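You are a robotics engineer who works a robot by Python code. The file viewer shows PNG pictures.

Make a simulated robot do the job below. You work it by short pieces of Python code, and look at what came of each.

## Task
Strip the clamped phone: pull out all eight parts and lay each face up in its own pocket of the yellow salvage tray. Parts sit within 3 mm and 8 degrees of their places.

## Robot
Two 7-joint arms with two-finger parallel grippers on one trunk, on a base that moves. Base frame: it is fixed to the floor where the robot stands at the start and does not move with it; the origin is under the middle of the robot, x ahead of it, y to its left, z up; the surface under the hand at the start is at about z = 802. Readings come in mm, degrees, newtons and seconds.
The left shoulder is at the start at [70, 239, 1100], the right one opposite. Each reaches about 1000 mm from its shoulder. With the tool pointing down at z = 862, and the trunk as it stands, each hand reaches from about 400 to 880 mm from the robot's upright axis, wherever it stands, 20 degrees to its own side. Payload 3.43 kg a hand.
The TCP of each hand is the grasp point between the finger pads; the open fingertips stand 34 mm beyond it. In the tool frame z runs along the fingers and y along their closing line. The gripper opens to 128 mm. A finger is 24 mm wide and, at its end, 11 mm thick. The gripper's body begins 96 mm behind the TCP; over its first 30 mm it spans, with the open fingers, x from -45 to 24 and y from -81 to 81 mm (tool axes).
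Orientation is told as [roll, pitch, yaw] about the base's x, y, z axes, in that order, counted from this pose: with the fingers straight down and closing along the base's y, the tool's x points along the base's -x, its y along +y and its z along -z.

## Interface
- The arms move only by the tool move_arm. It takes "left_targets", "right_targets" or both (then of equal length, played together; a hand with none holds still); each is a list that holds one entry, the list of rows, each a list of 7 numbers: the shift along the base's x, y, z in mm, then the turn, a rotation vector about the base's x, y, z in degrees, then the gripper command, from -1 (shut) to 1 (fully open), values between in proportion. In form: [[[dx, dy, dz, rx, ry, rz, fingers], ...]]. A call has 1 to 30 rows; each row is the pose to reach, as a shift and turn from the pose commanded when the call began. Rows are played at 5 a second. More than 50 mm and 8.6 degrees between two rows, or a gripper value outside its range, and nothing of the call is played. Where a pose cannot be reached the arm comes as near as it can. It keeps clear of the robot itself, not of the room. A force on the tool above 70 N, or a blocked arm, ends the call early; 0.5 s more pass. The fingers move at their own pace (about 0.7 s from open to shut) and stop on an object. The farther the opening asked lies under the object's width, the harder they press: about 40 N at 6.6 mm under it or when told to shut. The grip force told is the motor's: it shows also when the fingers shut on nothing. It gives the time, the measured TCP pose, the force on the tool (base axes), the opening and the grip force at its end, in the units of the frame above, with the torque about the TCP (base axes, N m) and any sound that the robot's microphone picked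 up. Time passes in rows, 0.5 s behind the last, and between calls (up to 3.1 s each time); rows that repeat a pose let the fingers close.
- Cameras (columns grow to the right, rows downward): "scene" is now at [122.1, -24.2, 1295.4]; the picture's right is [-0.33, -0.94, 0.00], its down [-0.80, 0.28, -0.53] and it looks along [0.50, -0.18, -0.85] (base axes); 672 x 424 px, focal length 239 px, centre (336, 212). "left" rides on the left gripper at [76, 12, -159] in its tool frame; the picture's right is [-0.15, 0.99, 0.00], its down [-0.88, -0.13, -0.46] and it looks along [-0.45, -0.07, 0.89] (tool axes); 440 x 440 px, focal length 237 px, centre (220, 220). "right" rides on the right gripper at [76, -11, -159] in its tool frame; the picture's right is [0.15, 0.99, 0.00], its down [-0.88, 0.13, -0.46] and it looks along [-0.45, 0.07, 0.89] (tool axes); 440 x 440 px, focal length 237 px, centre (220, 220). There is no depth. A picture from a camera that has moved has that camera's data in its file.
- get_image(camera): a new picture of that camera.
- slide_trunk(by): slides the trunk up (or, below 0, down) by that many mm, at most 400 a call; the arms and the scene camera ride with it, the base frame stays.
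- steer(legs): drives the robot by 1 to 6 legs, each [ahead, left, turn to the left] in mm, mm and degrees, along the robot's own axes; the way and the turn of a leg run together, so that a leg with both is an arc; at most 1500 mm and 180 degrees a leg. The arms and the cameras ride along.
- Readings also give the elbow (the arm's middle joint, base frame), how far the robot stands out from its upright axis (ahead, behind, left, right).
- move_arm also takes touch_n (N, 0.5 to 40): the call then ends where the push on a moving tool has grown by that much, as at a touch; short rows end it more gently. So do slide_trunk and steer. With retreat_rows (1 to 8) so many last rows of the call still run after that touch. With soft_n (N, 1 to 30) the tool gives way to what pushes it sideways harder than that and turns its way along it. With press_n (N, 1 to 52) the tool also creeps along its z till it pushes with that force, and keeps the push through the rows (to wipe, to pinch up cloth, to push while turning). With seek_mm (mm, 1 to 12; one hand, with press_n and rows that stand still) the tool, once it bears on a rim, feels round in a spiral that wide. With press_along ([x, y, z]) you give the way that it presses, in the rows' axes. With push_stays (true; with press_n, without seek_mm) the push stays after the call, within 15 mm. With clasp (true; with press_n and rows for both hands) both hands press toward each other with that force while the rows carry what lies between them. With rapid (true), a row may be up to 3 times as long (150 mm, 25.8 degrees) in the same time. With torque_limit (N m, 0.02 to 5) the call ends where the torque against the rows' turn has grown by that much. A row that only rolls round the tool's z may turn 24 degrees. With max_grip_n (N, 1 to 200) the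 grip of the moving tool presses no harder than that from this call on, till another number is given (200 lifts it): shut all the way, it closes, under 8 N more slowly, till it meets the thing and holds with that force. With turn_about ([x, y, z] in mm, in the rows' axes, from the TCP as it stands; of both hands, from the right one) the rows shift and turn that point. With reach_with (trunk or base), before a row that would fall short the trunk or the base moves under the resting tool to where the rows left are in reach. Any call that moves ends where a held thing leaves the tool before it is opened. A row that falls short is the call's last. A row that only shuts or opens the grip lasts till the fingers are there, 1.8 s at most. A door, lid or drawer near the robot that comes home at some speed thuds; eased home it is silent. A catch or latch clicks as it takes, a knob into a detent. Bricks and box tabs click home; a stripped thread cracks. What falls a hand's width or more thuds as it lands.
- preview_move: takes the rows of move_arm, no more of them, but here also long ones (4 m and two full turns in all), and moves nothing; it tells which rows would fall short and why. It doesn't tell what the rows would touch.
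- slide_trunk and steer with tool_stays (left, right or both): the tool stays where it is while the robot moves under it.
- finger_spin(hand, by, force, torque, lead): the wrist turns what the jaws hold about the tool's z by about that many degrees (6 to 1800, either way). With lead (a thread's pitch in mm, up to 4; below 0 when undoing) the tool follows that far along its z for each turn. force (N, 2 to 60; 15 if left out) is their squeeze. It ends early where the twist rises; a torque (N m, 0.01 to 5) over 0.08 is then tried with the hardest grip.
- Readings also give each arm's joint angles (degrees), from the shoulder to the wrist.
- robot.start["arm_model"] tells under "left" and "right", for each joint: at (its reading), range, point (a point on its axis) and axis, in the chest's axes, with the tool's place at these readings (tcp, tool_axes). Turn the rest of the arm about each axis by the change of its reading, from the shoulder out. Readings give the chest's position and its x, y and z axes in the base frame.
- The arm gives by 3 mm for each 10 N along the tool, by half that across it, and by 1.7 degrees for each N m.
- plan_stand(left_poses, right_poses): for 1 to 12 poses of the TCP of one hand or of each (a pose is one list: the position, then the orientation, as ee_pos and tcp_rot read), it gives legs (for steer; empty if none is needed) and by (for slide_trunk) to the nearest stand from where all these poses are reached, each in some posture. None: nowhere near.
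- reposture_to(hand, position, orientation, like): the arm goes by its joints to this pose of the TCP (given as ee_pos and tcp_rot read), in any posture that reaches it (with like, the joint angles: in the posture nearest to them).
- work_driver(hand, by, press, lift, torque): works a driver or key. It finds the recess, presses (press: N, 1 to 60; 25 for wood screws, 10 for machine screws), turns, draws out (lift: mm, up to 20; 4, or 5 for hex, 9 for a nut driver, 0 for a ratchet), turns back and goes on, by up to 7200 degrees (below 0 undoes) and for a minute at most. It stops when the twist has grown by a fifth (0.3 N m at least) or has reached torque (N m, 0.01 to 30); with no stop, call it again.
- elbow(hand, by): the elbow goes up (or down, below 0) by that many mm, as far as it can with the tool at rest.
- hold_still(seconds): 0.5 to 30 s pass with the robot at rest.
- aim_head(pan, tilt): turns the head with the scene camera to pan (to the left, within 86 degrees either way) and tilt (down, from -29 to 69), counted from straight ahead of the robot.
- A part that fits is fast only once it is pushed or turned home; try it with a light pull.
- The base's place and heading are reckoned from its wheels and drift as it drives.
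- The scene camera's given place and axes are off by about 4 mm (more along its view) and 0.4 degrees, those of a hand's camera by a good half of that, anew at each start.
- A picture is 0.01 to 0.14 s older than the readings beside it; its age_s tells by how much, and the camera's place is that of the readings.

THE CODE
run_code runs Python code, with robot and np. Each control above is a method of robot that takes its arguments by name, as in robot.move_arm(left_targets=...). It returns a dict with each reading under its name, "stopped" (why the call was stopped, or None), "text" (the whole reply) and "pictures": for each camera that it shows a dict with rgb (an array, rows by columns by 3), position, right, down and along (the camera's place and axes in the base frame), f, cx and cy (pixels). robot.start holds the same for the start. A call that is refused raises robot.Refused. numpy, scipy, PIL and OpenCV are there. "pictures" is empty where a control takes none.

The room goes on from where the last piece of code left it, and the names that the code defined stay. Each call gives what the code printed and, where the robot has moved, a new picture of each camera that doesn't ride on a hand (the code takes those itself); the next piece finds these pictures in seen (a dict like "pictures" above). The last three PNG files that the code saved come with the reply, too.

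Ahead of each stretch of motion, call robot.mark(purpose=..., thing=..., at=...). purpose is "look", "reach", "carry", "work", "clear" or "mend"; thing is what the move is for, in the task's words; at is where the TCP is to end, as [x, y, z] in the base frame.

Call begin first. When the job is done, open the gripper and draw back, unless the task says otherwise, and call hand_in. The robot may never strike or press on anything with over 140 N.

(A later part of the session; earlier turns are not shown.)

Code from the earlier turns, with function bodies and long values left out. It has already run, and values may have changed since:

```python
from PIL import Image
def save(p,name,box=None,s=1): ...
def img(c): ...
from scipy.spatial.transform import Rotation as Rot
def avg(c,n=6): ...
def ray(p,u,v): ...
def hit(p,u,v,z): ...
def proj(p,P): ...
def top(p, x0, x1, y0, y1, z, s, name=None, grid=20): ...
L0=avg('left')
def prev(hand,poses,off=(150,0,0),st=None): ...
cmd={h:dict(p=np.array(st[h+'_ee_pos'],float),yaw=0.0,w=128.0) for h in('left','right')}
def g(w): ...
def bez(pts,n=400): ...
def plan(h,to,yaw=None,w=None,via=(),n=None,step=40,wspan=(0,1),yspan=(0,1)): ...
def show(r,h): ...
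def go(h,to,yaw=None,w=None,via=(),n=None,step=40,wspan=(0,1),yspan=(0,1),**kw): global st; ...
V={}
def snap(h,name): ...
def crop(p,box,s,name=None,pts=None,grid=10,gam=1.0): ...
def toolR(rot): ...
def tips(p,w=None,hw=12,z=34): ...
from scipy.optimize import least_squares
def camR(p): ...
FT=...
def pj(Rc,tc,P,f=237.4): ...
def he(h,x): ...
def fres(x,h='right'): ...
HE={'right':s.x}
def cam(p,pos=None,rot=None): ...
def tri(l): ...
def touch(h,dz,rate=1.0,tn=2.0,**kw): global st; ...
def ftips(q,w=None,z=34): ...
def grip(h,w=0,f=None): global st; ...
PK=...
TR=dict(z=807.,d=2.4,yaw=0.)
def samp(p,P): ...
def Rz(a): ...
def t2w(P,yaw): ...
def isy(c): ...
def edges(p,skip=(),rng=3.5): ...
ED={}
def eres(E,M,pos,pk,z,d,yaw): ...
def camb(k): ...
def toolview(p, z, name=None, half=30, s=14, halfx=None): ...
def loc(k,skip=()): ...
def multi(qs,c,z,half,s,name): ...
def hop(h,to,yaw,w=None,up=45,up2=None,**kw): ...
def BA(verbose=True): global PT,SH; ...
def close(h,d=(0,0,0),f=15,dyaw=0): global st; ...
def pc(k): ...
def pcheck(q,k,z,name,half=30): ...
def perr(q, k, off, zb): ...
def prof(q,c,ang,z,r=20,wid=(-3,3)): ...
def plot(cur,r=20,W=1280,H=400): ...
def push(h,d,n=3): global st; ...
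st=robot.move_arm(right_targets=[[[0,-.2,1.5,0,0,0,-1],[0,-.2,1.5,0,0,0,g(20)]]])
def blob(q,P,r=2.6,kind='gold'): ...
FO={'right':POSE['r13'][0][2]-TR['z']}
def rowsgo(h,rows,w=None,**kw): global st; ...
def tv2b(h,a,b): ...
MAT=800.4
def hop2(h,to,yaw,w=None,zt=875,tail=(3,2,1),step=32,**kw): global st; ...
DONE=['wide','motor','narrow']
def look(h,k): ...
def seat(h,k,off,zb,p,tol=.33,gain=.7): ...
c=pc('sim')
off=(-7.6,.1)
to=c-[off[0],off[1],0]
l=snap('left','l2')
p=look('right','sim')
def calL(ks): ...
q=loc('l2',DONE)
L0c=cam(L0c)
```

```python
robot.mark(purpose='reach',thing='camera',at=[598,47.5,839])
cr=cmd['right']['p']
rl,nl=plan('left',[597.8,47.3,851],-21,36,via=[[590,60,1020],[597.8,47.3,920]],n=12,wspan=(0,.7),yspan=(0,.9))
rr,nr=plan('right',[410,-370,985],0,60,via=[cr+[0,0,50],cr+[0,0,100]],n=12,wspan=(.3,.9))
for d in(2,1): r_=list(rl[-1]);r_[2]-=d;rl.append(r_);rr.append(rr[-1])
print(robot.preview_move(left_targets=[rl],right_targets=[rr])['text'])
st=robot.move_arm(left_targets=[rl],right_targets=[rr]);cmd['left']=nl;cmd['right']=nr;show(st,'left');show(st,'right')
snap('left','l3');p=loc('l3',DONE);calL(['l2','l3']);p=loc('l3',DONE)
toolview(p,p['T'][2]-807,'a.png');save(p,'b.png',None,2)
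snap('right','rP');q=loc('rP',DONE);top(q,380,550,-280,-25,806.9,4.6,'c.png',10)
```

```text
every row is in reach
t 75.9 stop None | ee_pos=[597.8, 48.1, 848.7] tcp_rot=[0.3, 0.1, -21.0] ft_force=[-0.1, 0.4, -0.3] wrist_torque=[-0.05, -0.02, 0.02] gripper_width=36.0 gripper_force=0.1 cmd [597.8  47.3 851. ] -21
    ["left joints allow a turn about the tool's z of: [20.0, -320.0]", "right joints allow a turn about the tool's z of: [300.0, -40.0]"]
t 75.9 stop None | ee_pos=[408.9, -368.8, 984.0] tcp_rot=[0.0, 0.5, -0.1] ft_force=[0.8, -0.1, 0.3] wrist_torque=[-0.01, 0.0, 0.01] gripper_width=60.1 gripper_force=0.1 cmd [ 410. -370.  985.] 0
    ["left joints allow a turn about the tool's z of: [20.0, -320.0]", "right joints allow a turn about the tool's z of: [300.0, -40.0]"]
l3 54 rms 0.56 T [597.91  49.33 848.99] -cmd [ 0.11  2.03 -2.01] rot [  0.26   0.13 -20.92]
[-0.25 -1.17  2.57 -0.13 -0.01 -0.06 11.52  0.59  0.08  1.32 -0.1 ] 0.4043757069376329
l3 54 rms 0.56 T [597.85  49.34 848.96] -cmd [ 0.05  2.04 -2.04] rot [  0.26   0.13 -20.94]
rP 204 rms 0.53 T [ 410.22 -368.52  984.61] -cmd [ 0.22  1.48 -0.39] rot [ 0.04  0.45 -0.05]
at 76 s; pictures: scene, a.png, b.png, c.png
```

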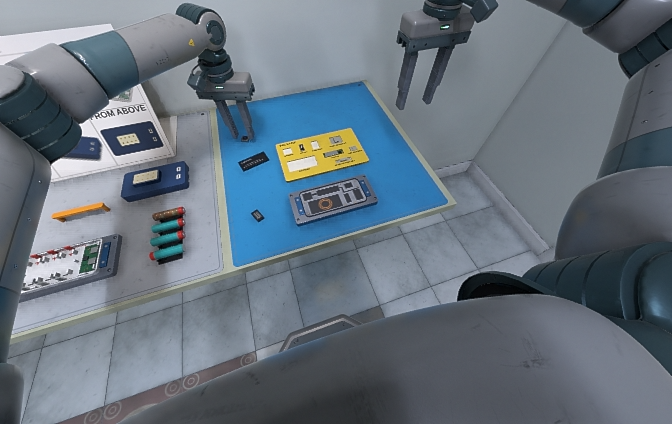

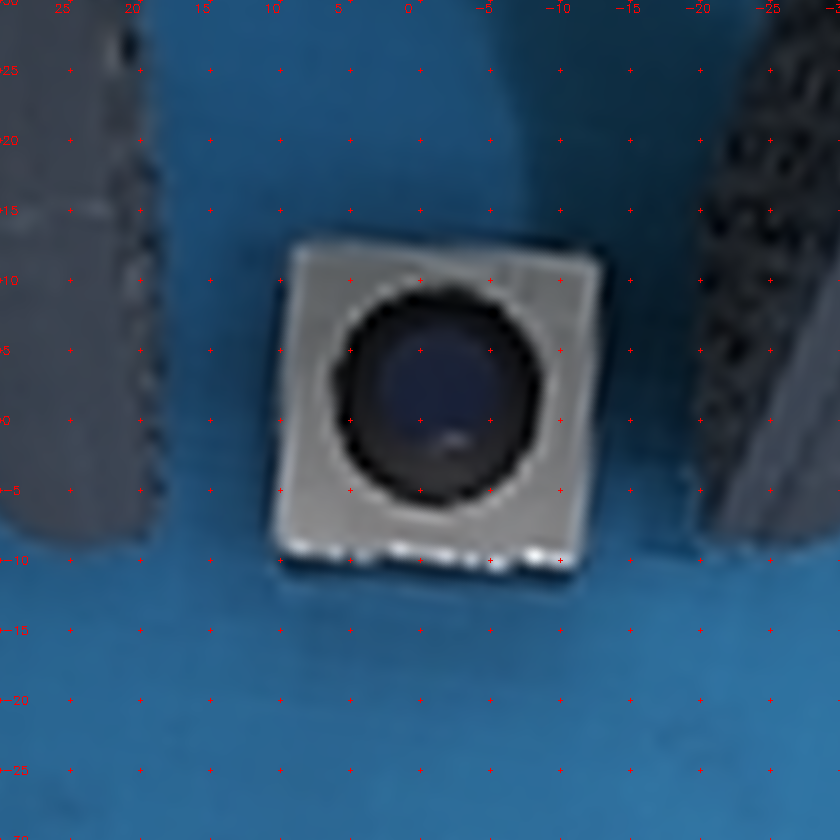

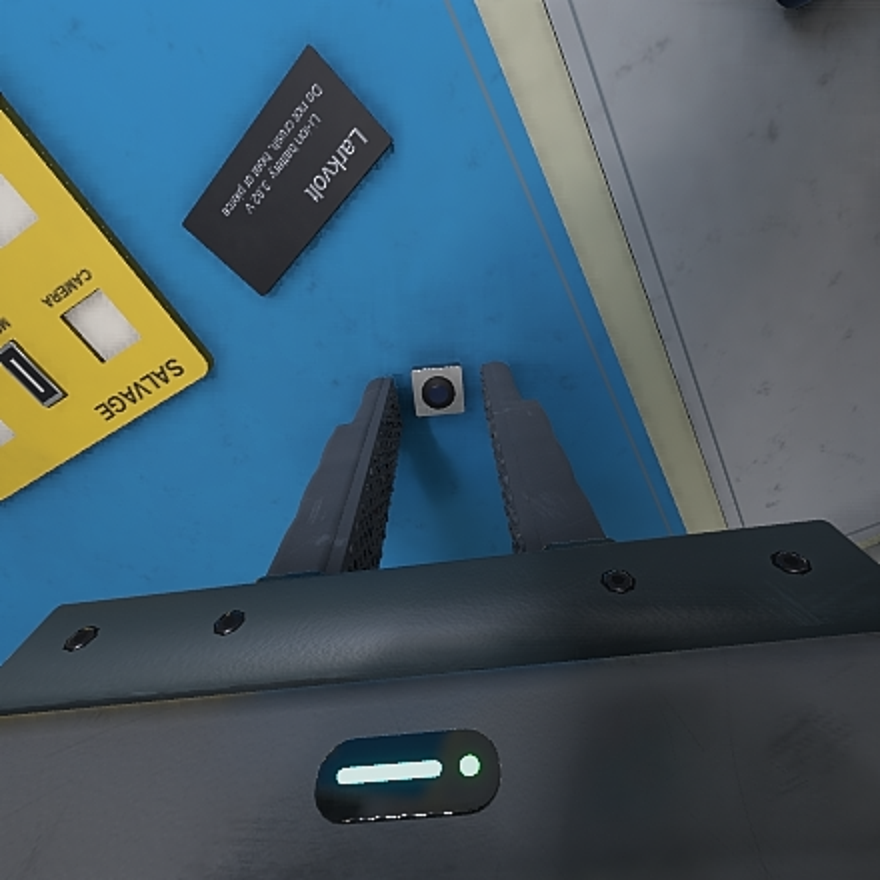

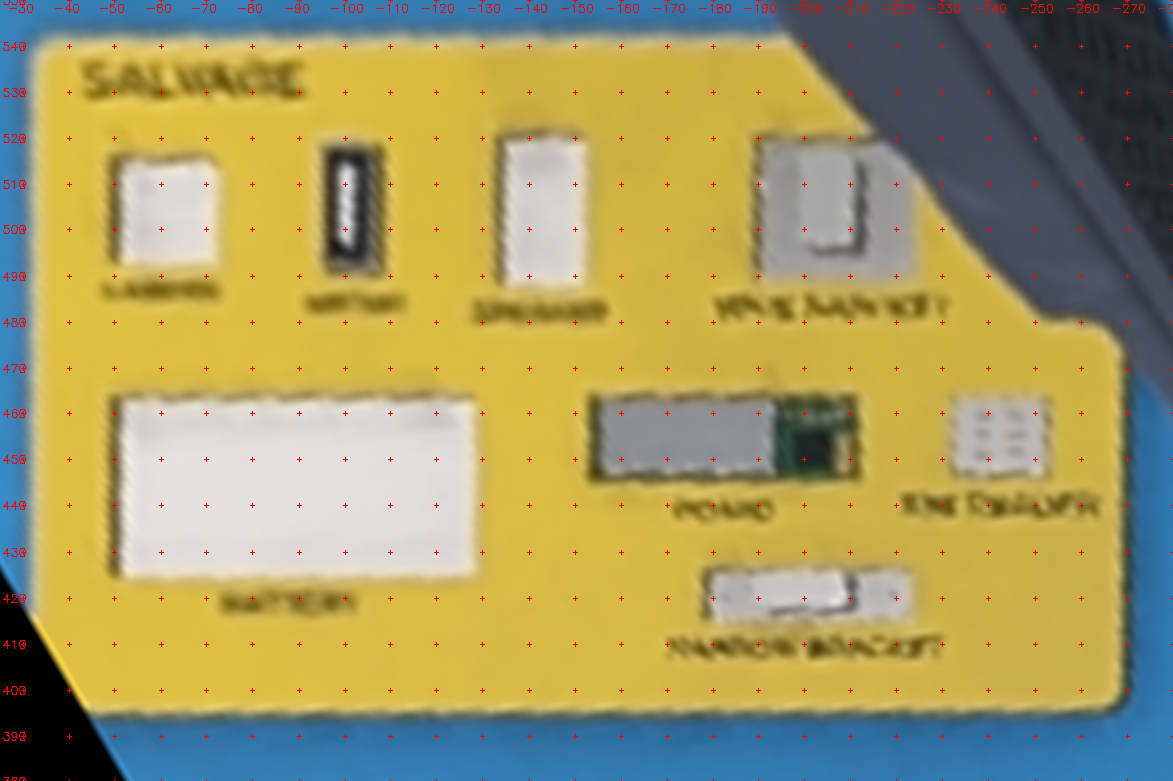

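```python
go('left',cmd['left']['p']+tv2b('left',1.0,-.6)+[0,0,-8],-24.6,n=3)
touch('left',11,1.1)
snap('left','l4');p=loc('l4',DONE);FO['left']=p['T'][2]-MAT;print(FO);toolview(p,p['T'][2]-806.5,'a.png')
if st['stopped']:
    close('left',[0,0,2.0],15)
    snap('left','l5');p=loc('l5',DONE);toolview(p,p['T'][2]-806.5,'b.png')
    multi([p,camb('l4'),camb('l3'),camb('l2'),camb('r11'),camb('rP')],(597,47),806.5,20,10,'c.png')
```

```text
t 76.8 stop None | ee_pos=[598.1, 46.7, 841.3] tcp_rot=[0.1, 0.2, -24.3] ft_force=[0.2, 0.3, 0.4] wrist_torque=[-0.02, -0.01, -0.02] gripper_width=36.0 gripper_force=0.0 cmd [598.5  46.4 843. ] -24.6
    ["left joints allow a turn about the tool's z of: [10.0, -330.0]"]
t 78.8 stop stopped in row 7 (left hand): the force on the tool changed by as much as was asked; the commanded pose now lies on the row's line, as far along as the tool got | ee_pos=[596.0, 48.4, 836.0] tcp_rot=[0.0, 0.2, -24.3] ft_force=[-0.7, -1.5, 0.9] wrist_torque=[-0.03, 0.01, -0.04] gripper_width=36.1 gripper_force=0.7 cmd [598.5  46.4 836.4] -24.6
    ["left joints allow a turn about the tool's z of: [10.0, -330.0]", "stopped in row 7 (left hand): the force on the tool changed by as much as was asked; the commanded pose now lies on the row's line, as far along as the tool got"]
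l4 44 rms 0.68 T [598.2   49.43 836.88] -cmd [-0.32  3.05  0.46] rot [  0.01   0.25 -24.24]
{'right': np.float64(36.43157427054507), 'left': np.float64(36.48049476321148)}
t 80.8 stop None | ee_pos=[597.2, 47.3, 837.7] tcp_rot=[0.3, 0.1, -24.5] ft_force=[0.8, 0.3, -1.1] wrist_torque=[0.0, 0.02, -0.01] gripper_width=21.2 gripper_force=12.3 cmd [598.5  46.4 838.4] -24.6
    ["left joints allow a turn about the tool's z of: [10.0, -330.0]"]
l5 48 rms 0.63 T [597.64  48.82 838.71] -cmd [-0.88  2.44  0.29] rot [  0.21   0.14 -24.5 ]
at 81 s; pictures: scene, a.png, b.png, c.png
```

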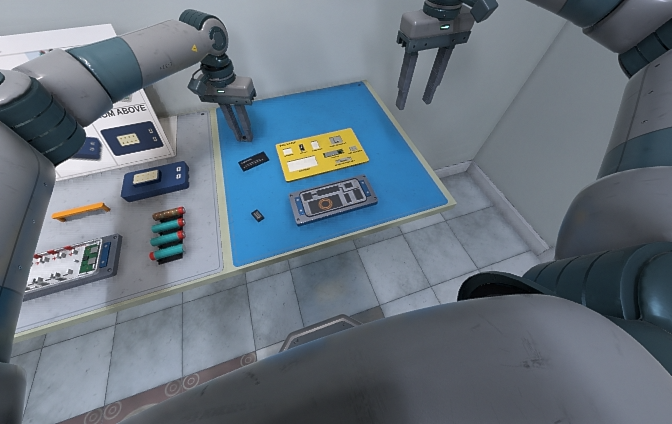

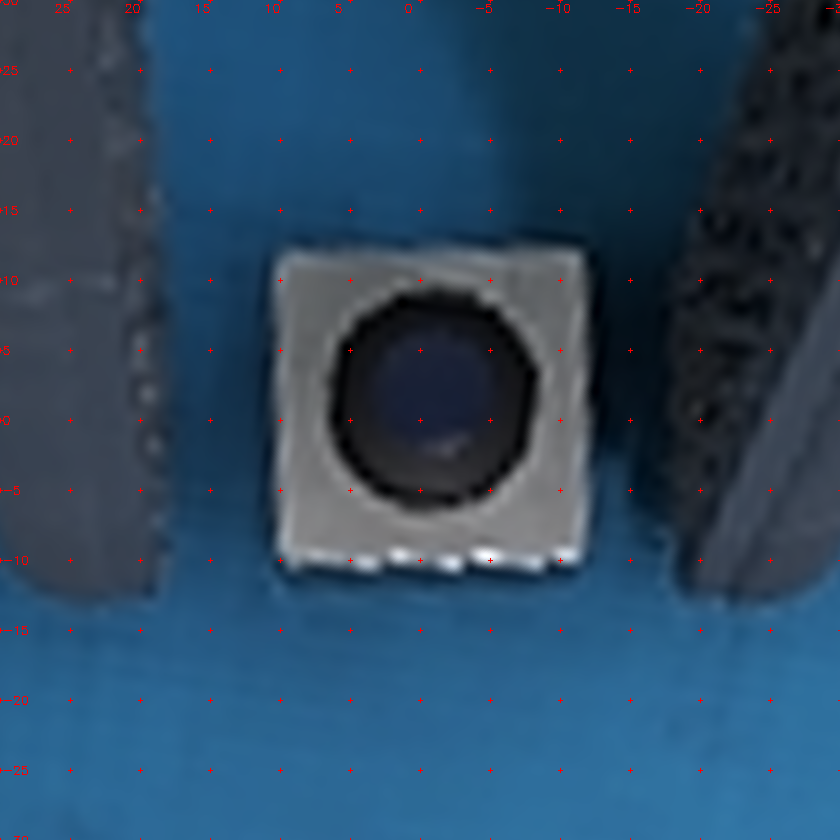

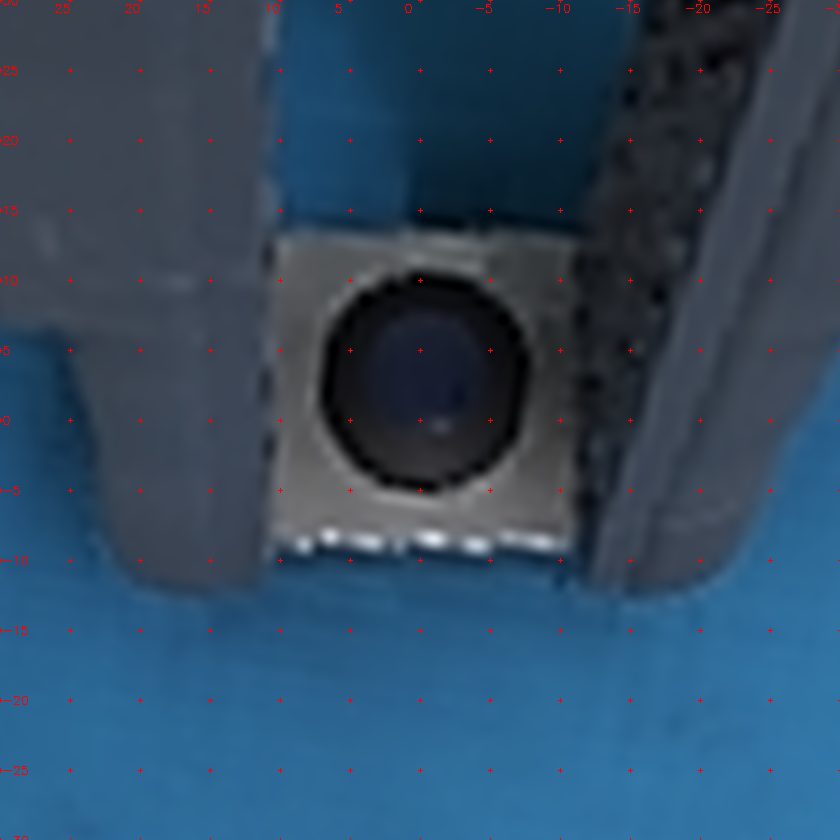

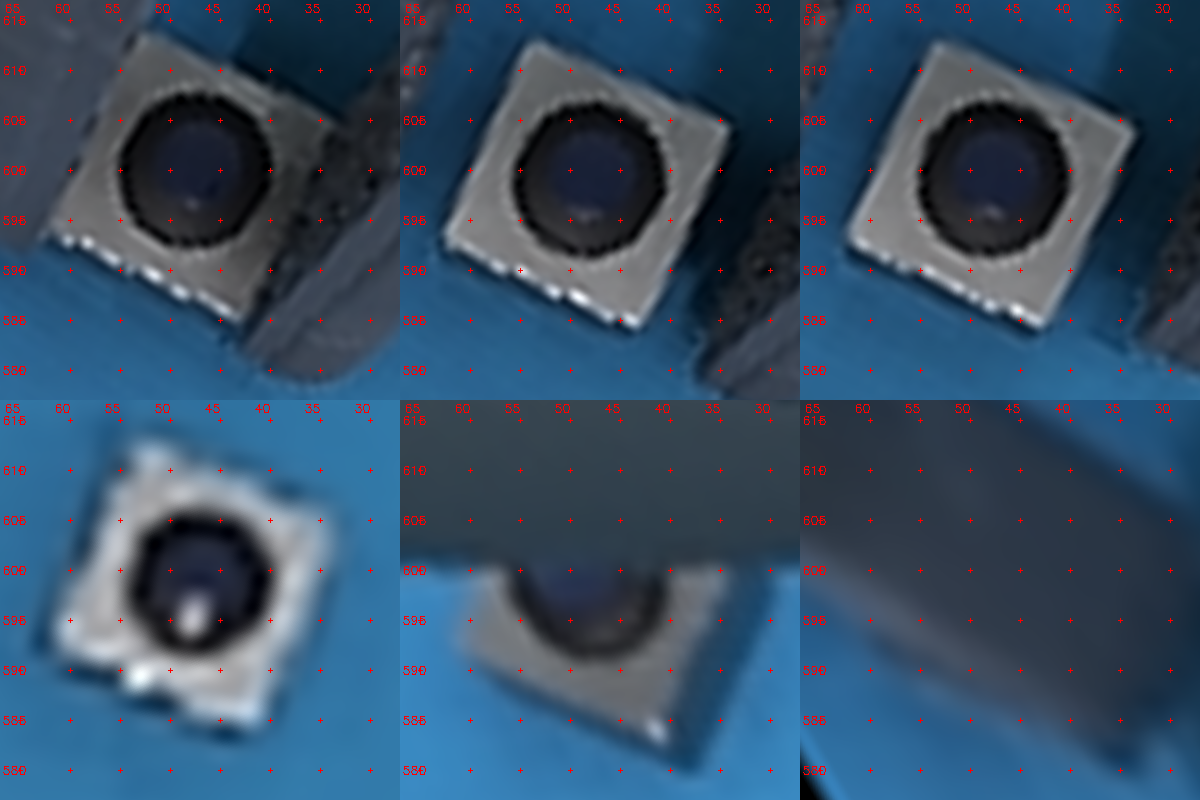

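```python
c=pc('camera');off=(2.9,-.45);to=c-[off[0],off[1],0];to[2]=TR['z']+38.3+3.5
robot.mark(purpose='carry',thing='camera',at=[float(to[0]),float(to[1]),843.5])
hop2('left',to+[.7,-.8,0],0,zt=880)
snap('left','l6');p=loc('l6',DONE+['camera']);calL(['l2','l3','l4','l5','l6']);FO['left']=loc('l4',DONE)['T'][2]-MAT;zb=loc('l5',DONE)['T'][2]-MAT;print(FO,zb)
p=loc('l6',DONE+['camera']);e=perr(p,'camera',off,zb);pcheck(p,'camera',p['T'][2]-zb+4.6,'a.png');toolview(p,zb-4.6,'b.png')
```

```text
t 83.8 stop None | ee_pos=[501.1, -59.8, 847.5] tcp_rot=[0.2, 0.1, 0.0] ft_force=[0.7, 0.3, 0.3] wrist_torque=[-0.04, 0.03, 0.01] gripper_width=21.2 gripper_force=11.9 cmd [501.9 -60.9 848.7] 0
    ["left joints allow a turn about the tool's z of: [60.0, -280.0]"]
l6 170 rms 0.58 T [500.6  -59.25 847.55] -cmd [-1.33  1.65 -1.13] rot [0.37 0.17 0.03]
[-0.07 -1.56  1.81 -0.08  0.1  -0.09 11.57  0.81  0.31  1.7  -0.19] 0.4750365054295019
l4 44 rms 0.68 T [598.37  49.53 836.62] -cmd [-0.15  3.15  0.2 ] rot [  0.02   0.25 -24.27]
l5 48 rms 0.59 T [597.82  48.91 838.43] -cmd [-0.7   2.53  0.02] rot [  0.22   0.13 -24.53]
{'right': np.float64(36.43157427054507), 'left': np.float64(36.218037634347866)} 38.03318702546835
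l6 170 rms 0.57 T [500.88 -59.22 846.94] -cmd [-1.05  1.68 -1.74] rot [ 0.32  0.15 -0.03]
err [ 0.45 -1.09 -2.02]
pocket [504.13 -60.55 806.88] pocket-T [  3.25  -1.33 -40.06]
at 84 s; pictures: scene, a.png, b.png
```

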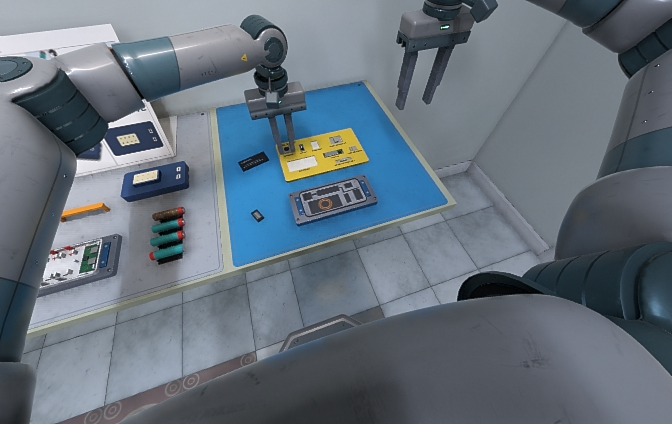

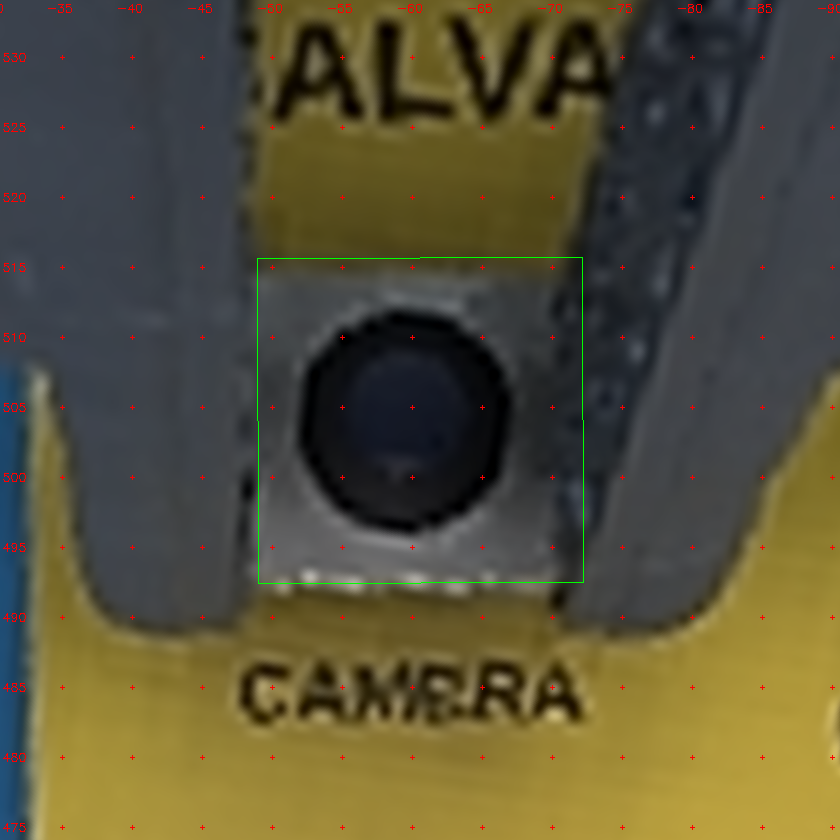

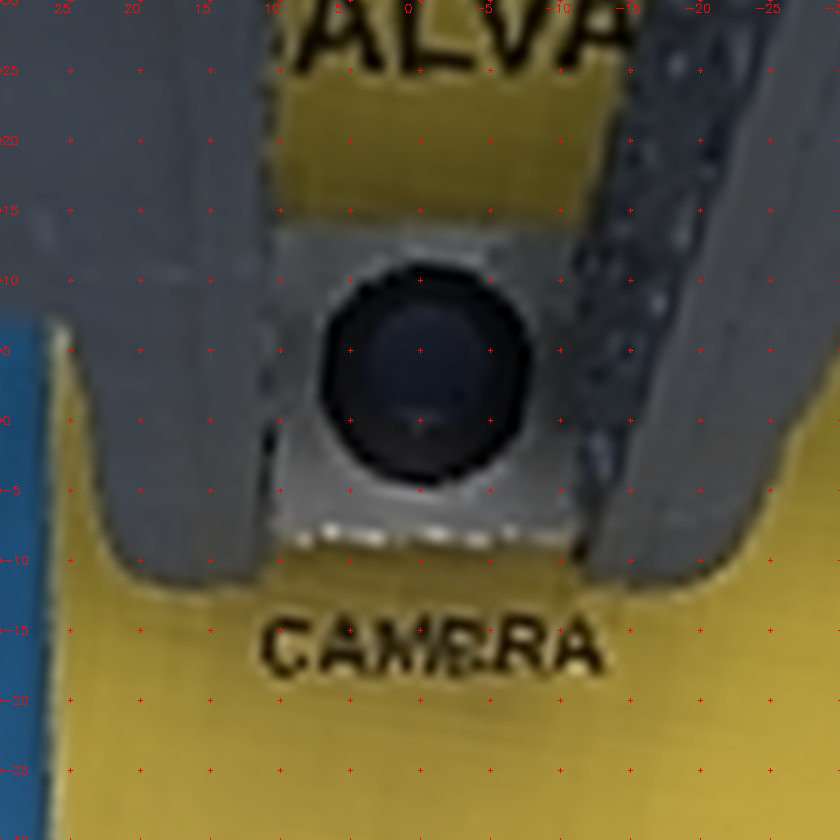

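```python
off=(2.85,-.5)
p=seat('left','camera',off,zb,p,tol=.35);pcheck(p,'camera',p['T'][2]-zb+4.6,'a.png')
multi([camb('r2'),camb('r3'),camb('r5'),camb('l6'),camb('r17'),camb('rP')],(318,56),805,25,8,'b.png')
multi([camb('l3'),camb('l6'),camb('r11')],(498,37),805,50,4.6,'c.png')
```

```text
err [ 0.5  -1.04 -2.02]
t 84.8 stop None | ee_pos=[501.3, -62.3, 847.7] tcp_rot=[0.2, 0.0, -0.1] ft_force=[-0.5, 0.4, -0.1] wrist_torque=[0.02, 0.0, 0.03] gripper_width=21.2 gripper_force=12.3 cmd [502.3 -61.6 847.6] 0
    ["left joints allow a turn about the tool's z of: [60.0, -280.0]"]
l112 171 rms 0.57 T [501.02 -61.14 846.74] -cmd [-1.26  0.49 -0.82] rot [ 0.36 -0.04 -0.06]
err [ 0.23  0.85 -1.83]
t 85.8 stop None | ee_pos=[500.3, -61.7, 845.7] tcp_rot=[0.3, 0.4, -0.2] ft_force=[-0.2, 0.0, 0.5] wrist_torque=[-0.03, 0.0, -0.03] gripper_width=21.2 gripper_force=11.9 cmd [502.4 -61.  846.6] 0
    ["left joints allow a turn about the tool's z of: [60.0, -280.0]"]
l113 169 rms 0.66 T [501.78 -59.33 845.44] -cmd [-0.66  1.7  -1.2 ] rot [ 0.25  0.31 -0.06]
err [-0.29 -0.88 -0.5 ]
t 86.8 stop None | ee_pos=[501.4, -60.8, 846.9] tcp_rot=[0.3, 0.3, -0.2] ft_force=[-0.1, -0.1, 0.3] wrist_torque=[0.0, 0.02, -0.03] gripper_width=21.2 gripper_force=12.3 cmd [502.2 -61.6 846.6] 0
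    ["left joints allow a turn about the tool's z of: [60.0, -280.0]"]
l114 170 rms 0.61 T [501.82 -59.95 845.71] -cmd [-0.41  1.69 -0.93] rot [ 0.35  0.17 -0.08]
err [-0.43 -0.32 -0.78]
tips over tray 2.6081849008675135
pocket [504.13 -60.55 806.88] pocket-T [  2.31  -0.6  -38.83]
at 87 s; pictures: scene, a.png, b.png, c.png
```

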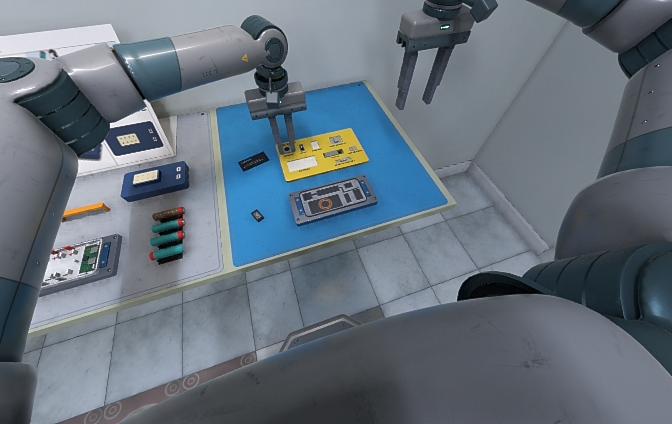

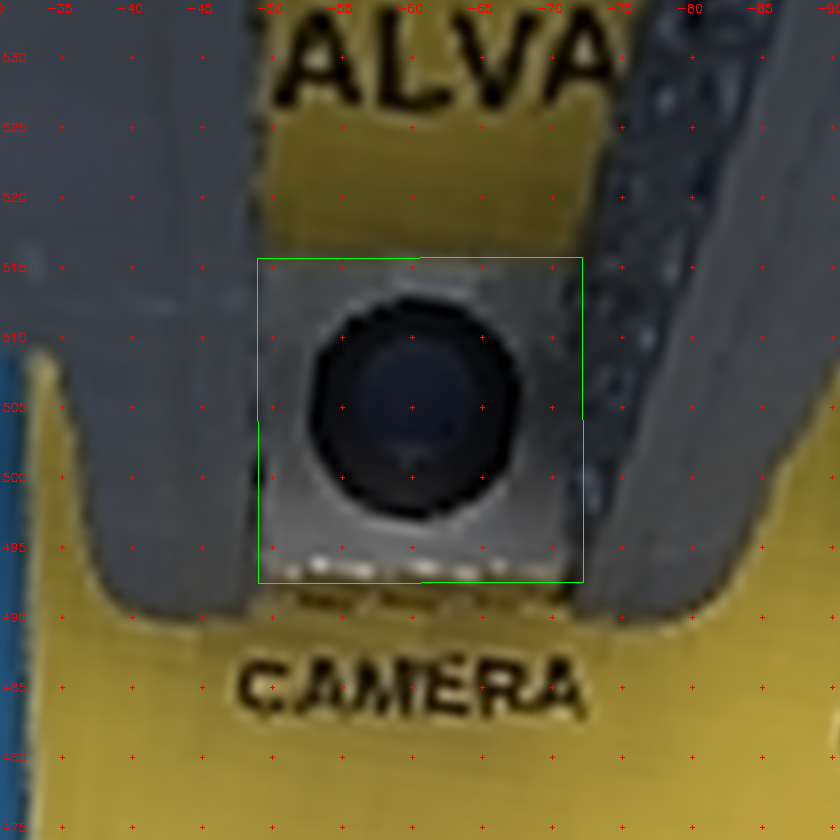

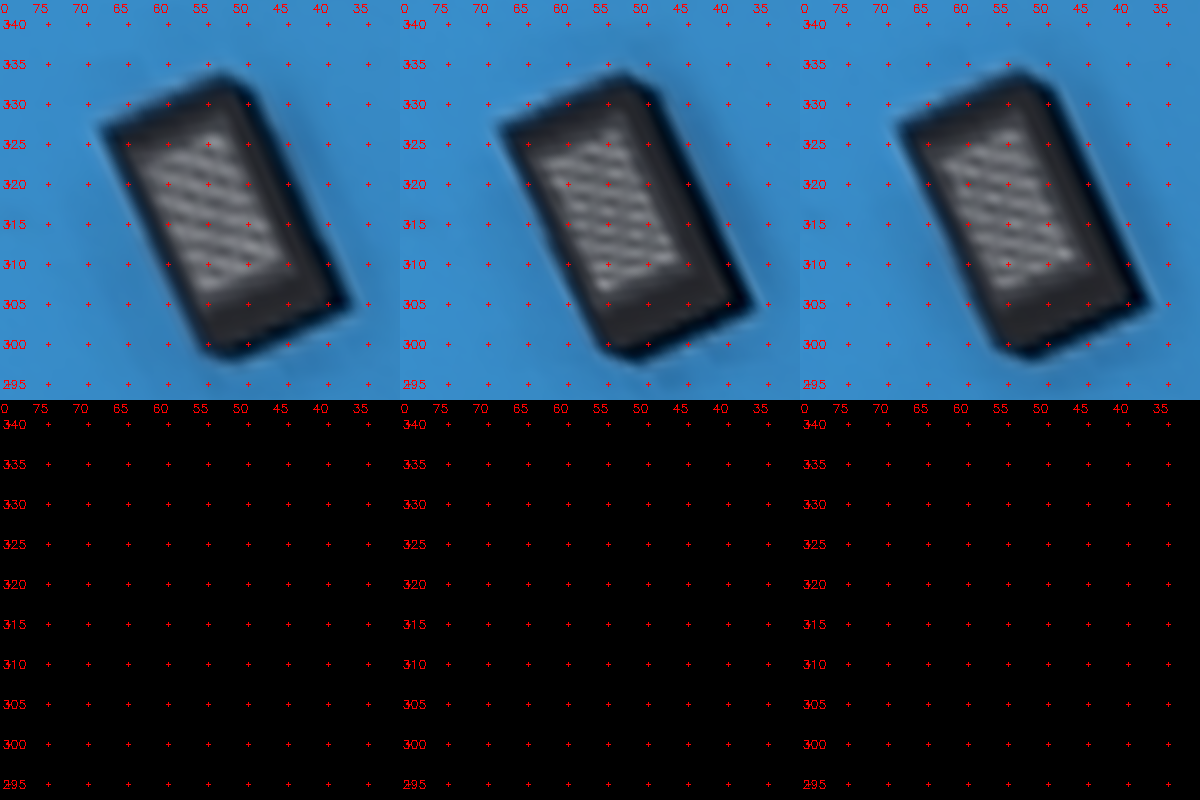

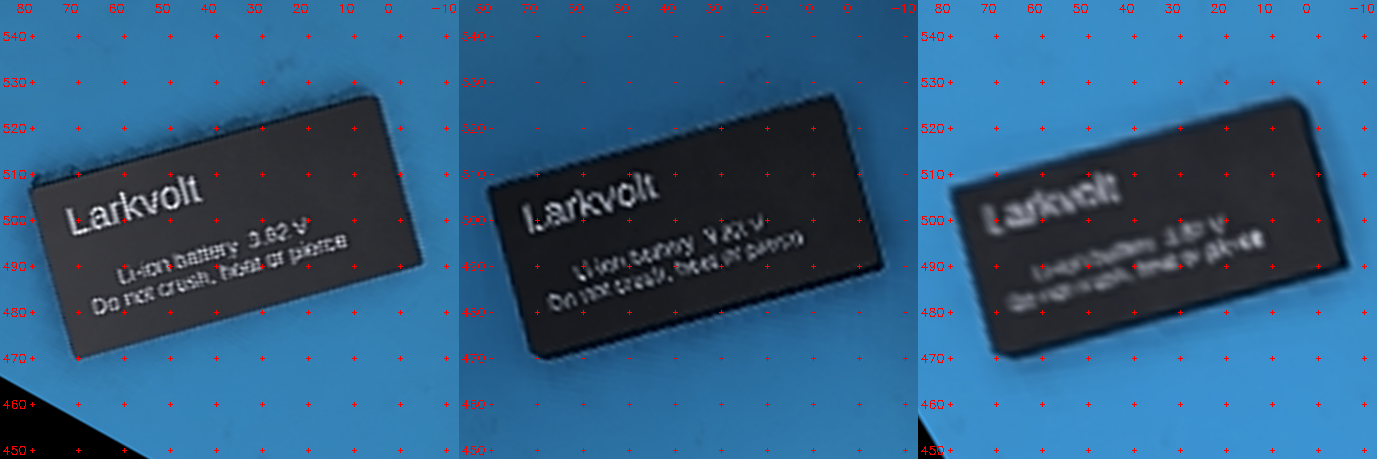

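```python
rowsgo('left',[[-.25,-.2,-.8],[-.25,-.2,-1.6],[-.25,-.2,-2.4]])
p=look('left','camera');e=perr(p,'camera',off,zb);pcheck(p,'camera',p['T'][2]-zb+4.6,'a.png');toolview(p,zb-4.6,'b.png');print('tips',p['T'][2]-FO['left']-TR['z'])
```

```text
t 88.0 stop None | ee_pos=[502.5, -60.9, 844.7] tcp_rot=[0.4, 0.1, -0.1] ft_force=[-0.4, 0.6, 0.2] wrist_torque=[-0.01, 0.01, -0.01] gripper_width=21.2 gripper_force=11.8 cmd [502.  -61.8 844.2] 0
    ["left joints allow a turn about the tool's z of: [60.0, -280.0]"]
l115 170 rms 0.6 T [502.08 -60.7  843.86] -cmd [ 0.1   1.15 -0.38] rot [ 0.48  0.1  -0.11]
err [-0.74  0.33  1.07]
pocket [504.13 -60.55 806.88] pocket-T [  2.05   0.15 -36.97]
tips 0.7559778898694276
at 88 s; pictures: scene, a.png, b.png
```

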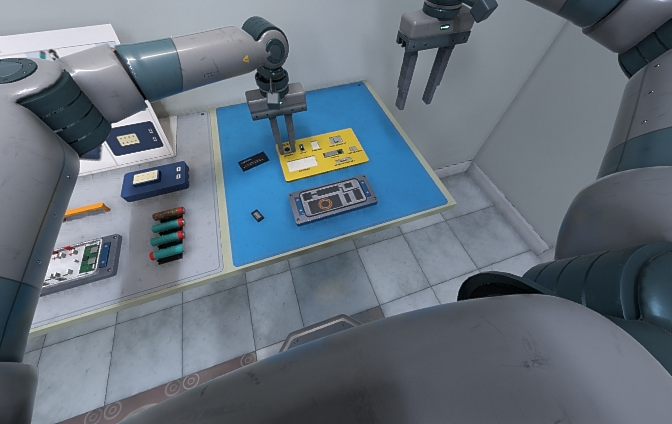

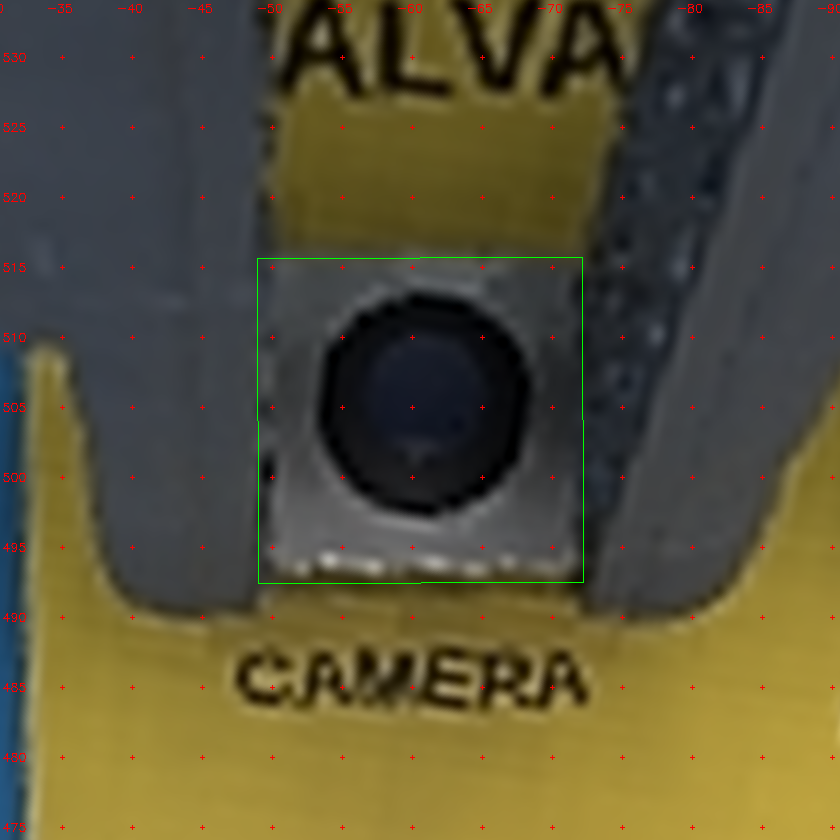

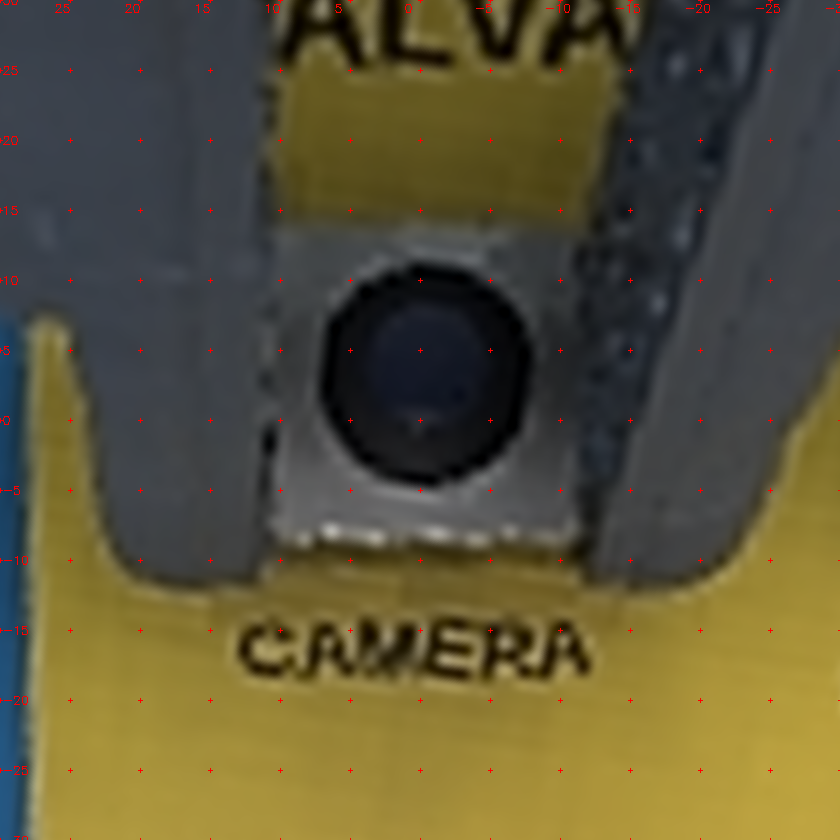

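```python
robot.mark(purpose='clear',thing='camera',at=[502,-61,844])
p0=p;grip('left',29)
p=look('left','camera');pcheck(p,'camera',TR['z']-TR['d']+4.6,'a.png')
snap('right','rP2');q=loc('rP2',DONE+['camera']);multi([q,p],pc('camera'),TR['z']-TR['d']+4.6,20,12,'b.png')
```

```text
t 88.8 stop None | ee_pos=[502.4, -60.9, 844.7] tcp_rot=[0.1, 0.3, -0.2] ft_force=[0.6, -0.1, -0.9] wrist_torque=[0.02, -0.02, 0.0] gripper_width=29.0 gripper_force=0.2 cmd [502.  -61.8 844.2] 0
    ["left joints allow a turn about the tool's z of: [60.0, -280.0]"]
l116 169 rms 0.68 T [501.94 -60.75 843.81] -cmd [-0.04  1.1  -0.42] rot [ 0.07  0.29 -0.07]
pocket [504.13 -60.55 806.88] pocket-T [  2.18   0.2  -36.93]
rP2 168 rms 0.5 T [ 410.2  -368.62  984.57] -cmd [ 0.2   1.38 -0.43] rot [ 0.04  0.44 -0.04]
at 89 s; pictures: scene, a.png, b.png
```

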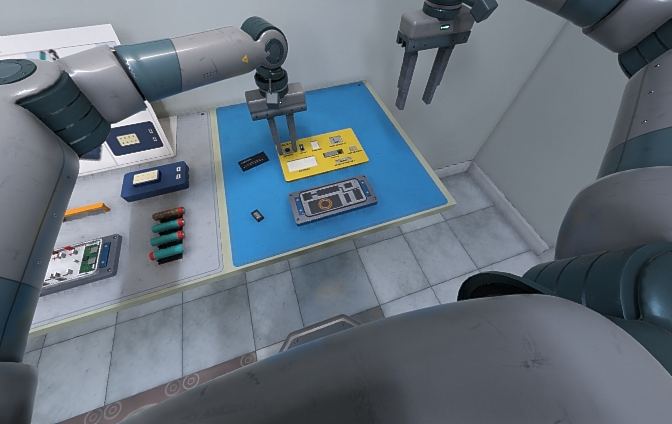

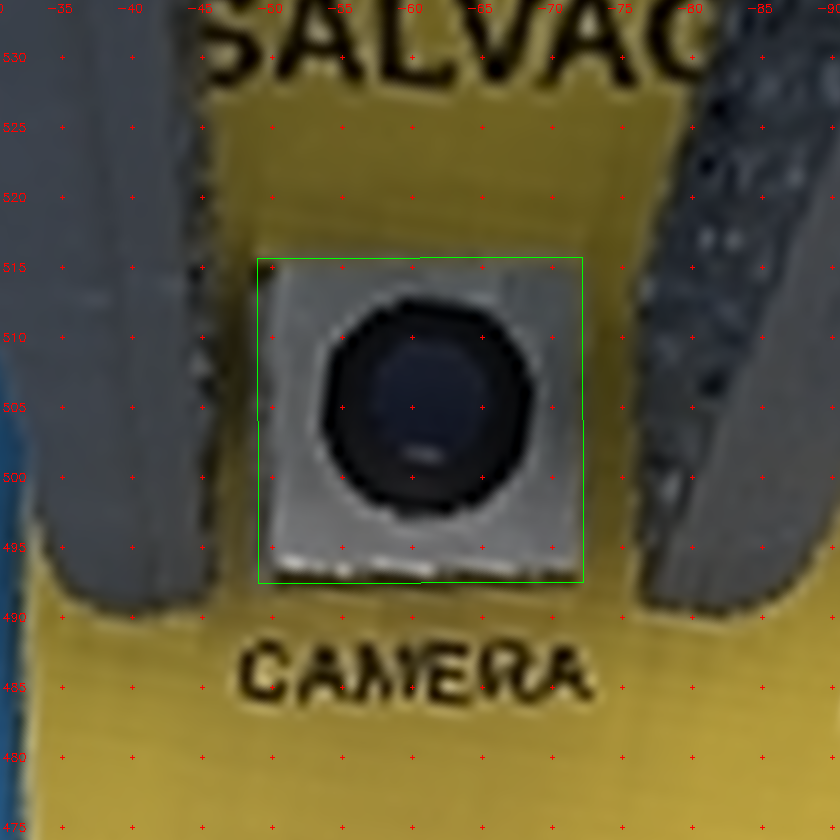

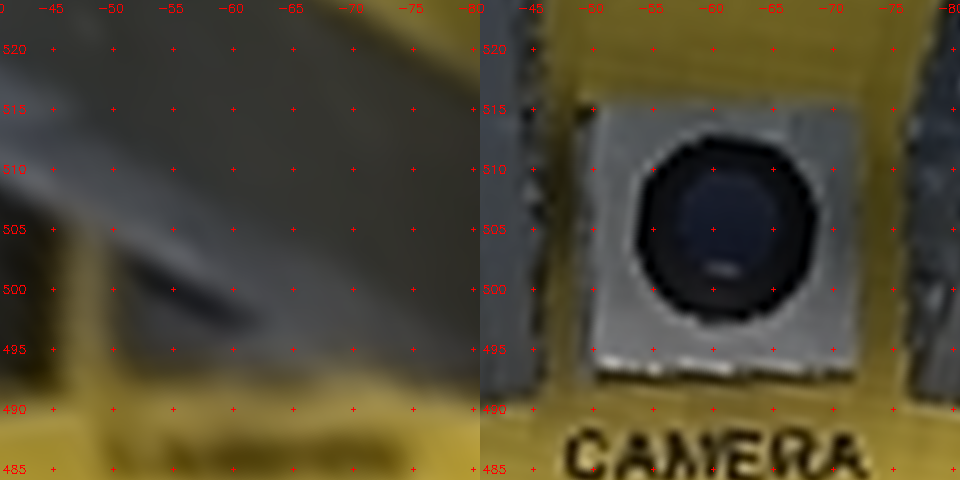

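```python
DONE.append('camera')
robot.mark(purpose='reach',thing='speaker',at=[317,54,838.5])
hop2('left',[317.3,52.8,842],25,31,zt=885,tail=(4,2,1))
p=look('left','x');toolview(p,p['T'][2]-805,'a.png');save(p,'b.png',None,2)
snap('right','rP2');q=loc('rP2',DONE);top(q,380,550,-280,-25,807.5,4.6,'c.png',10)
```

```text
t 92.4 stop None | ee_pos=[314.8, 53.0, 842.2] tcp_rot=[0.2, -0.4, 25.1] ft_force=[0.4, -0.1, 0.2] wrist_torque=[-0.03, -0.02, -0.02] gripper_width=29.0 gripper_force=0.0 cmd [317.3  52.8 842. ] 25
    ["left joints allow a turn about the tool's z of: [110.0, -230.0]"]
l117 100 rms 0.56 T [315.48  53.95 842.26] -cmd [-1.82  1.15  0.26] rot [ 0.17 -0.3  25.01]
rP2 179 rms 0.48 T [ 410.19 -368.47  984.58] -cmd [ 0.19  1.53 -0.42] rot [ 0.03  0.45 -0.04]
at 92 s; pictures: scene, a.png, b.png, c.png
```

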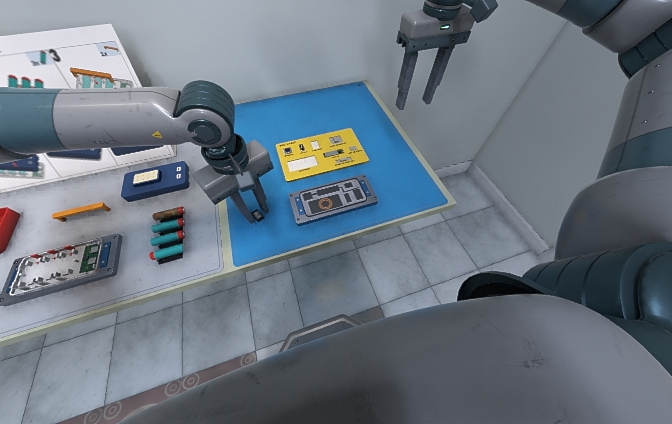

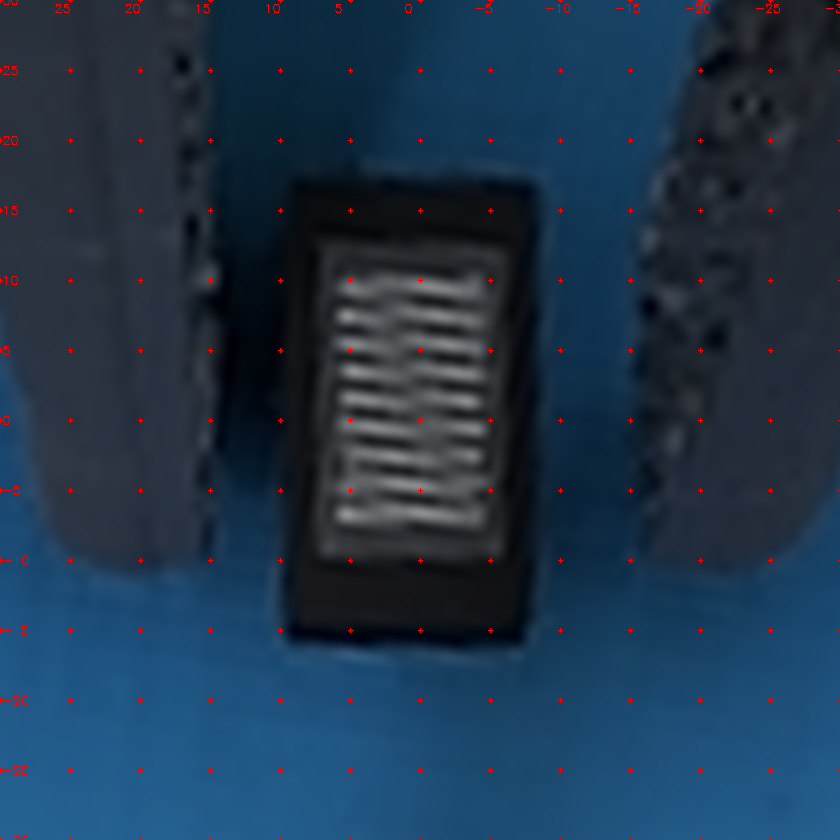

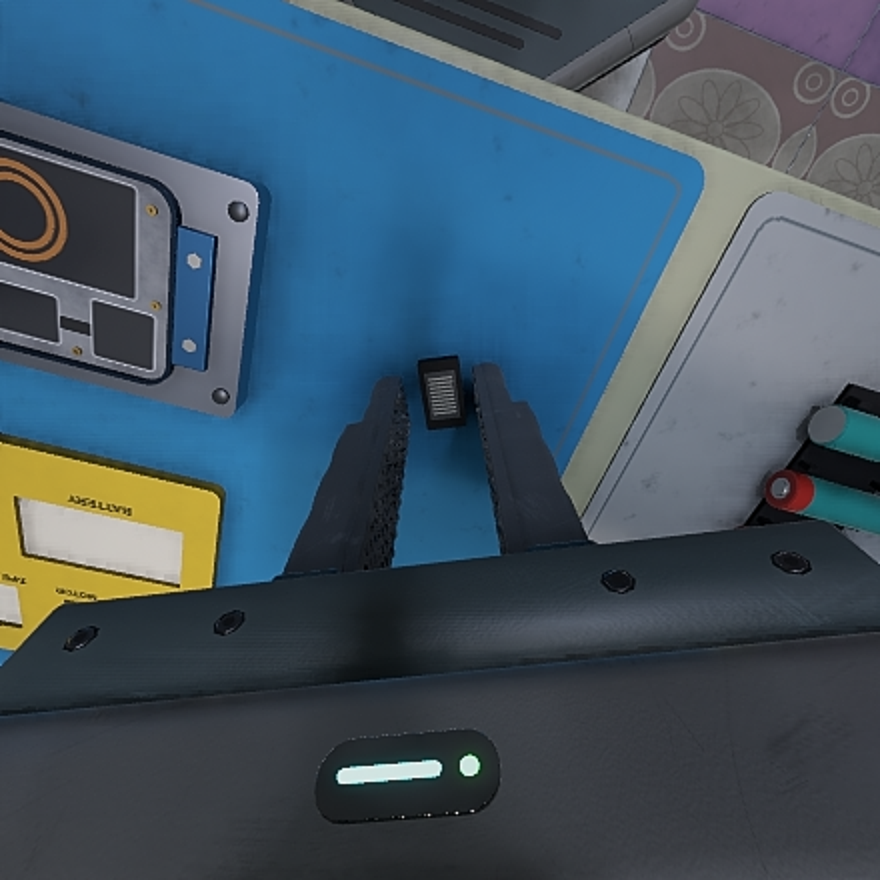

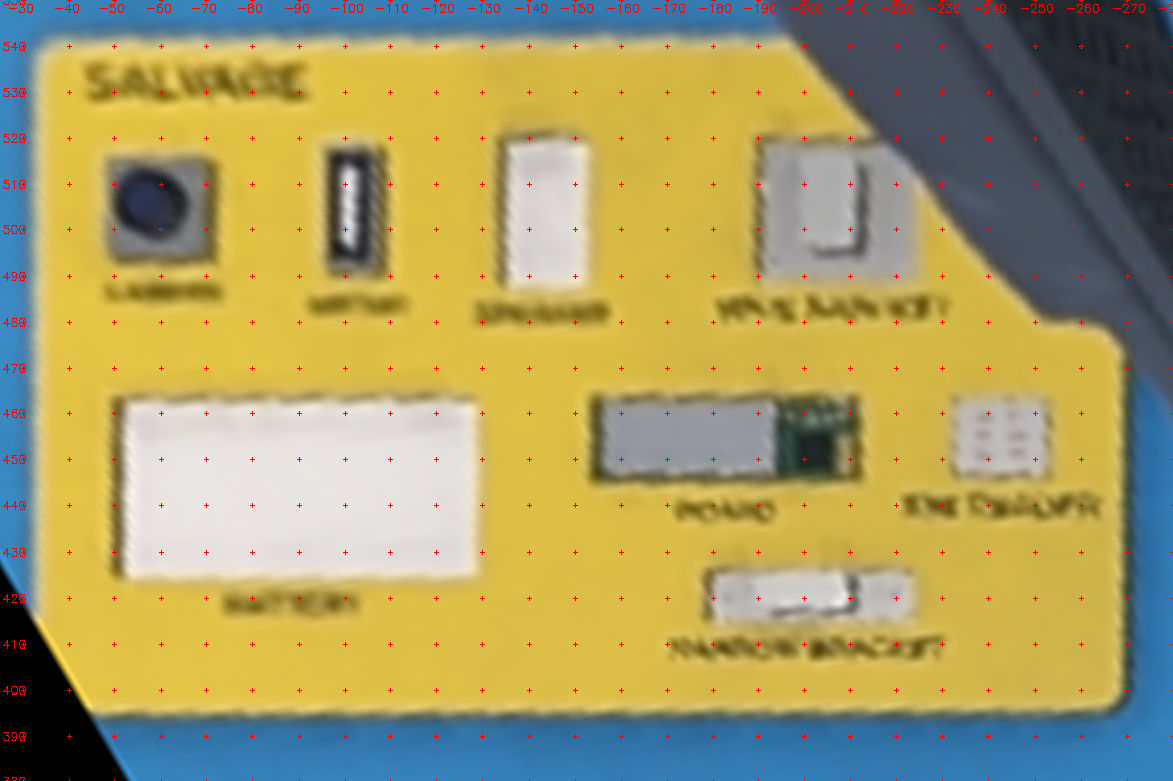

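```python
go('left',cmd['left']['p']+tv2b('left',.6,.8)+[0,0,-4.0],24.6,n=2)
close('left',f=15)
p=look('left','x');zb=p['T'][2]-MAT;print(zb);toolview(p,zb-4.6,'a.png')
```

```text
t 93.1 stop None | ee_pos=[315.8, 53.6, 837.9] tcp_rot=[0.3, -0.3, 25.1] ft_force=[-0.6, 0.2, 0.0] wrist_torque=[0.01, 0.0, -0.01] gripper_width=29.0 gripper_force=0.1 cmd [317.5  53.8 838. ] 24.6
    ["left joints allow a turn about the tool's z of: [110.0, -230.0]"]
t 94.7 stop None | ee_pos=[316.2, 54.1, 838.2] tcp_rot=[0.1, 0.1, 24.7] ft_force=[-0.3, 0.5, 1.0] wrist_torque=[0.03, -0.04, 0.01] gripper_width=17.3 gripper_force=11.7 cmd [317.5  53.8 838. ] 24.6
    ["left joints allow a turn about the tool's z of: [110.0, -230.0]"]
l118 77 rms 0.54 T [315.65  55.66 837.48] -cmd [-1.85  1.88 -0.52] rot [ 0.19  0.11 24.62]
37.079422849635876
at 95 s; pictures: scene, a.png
```

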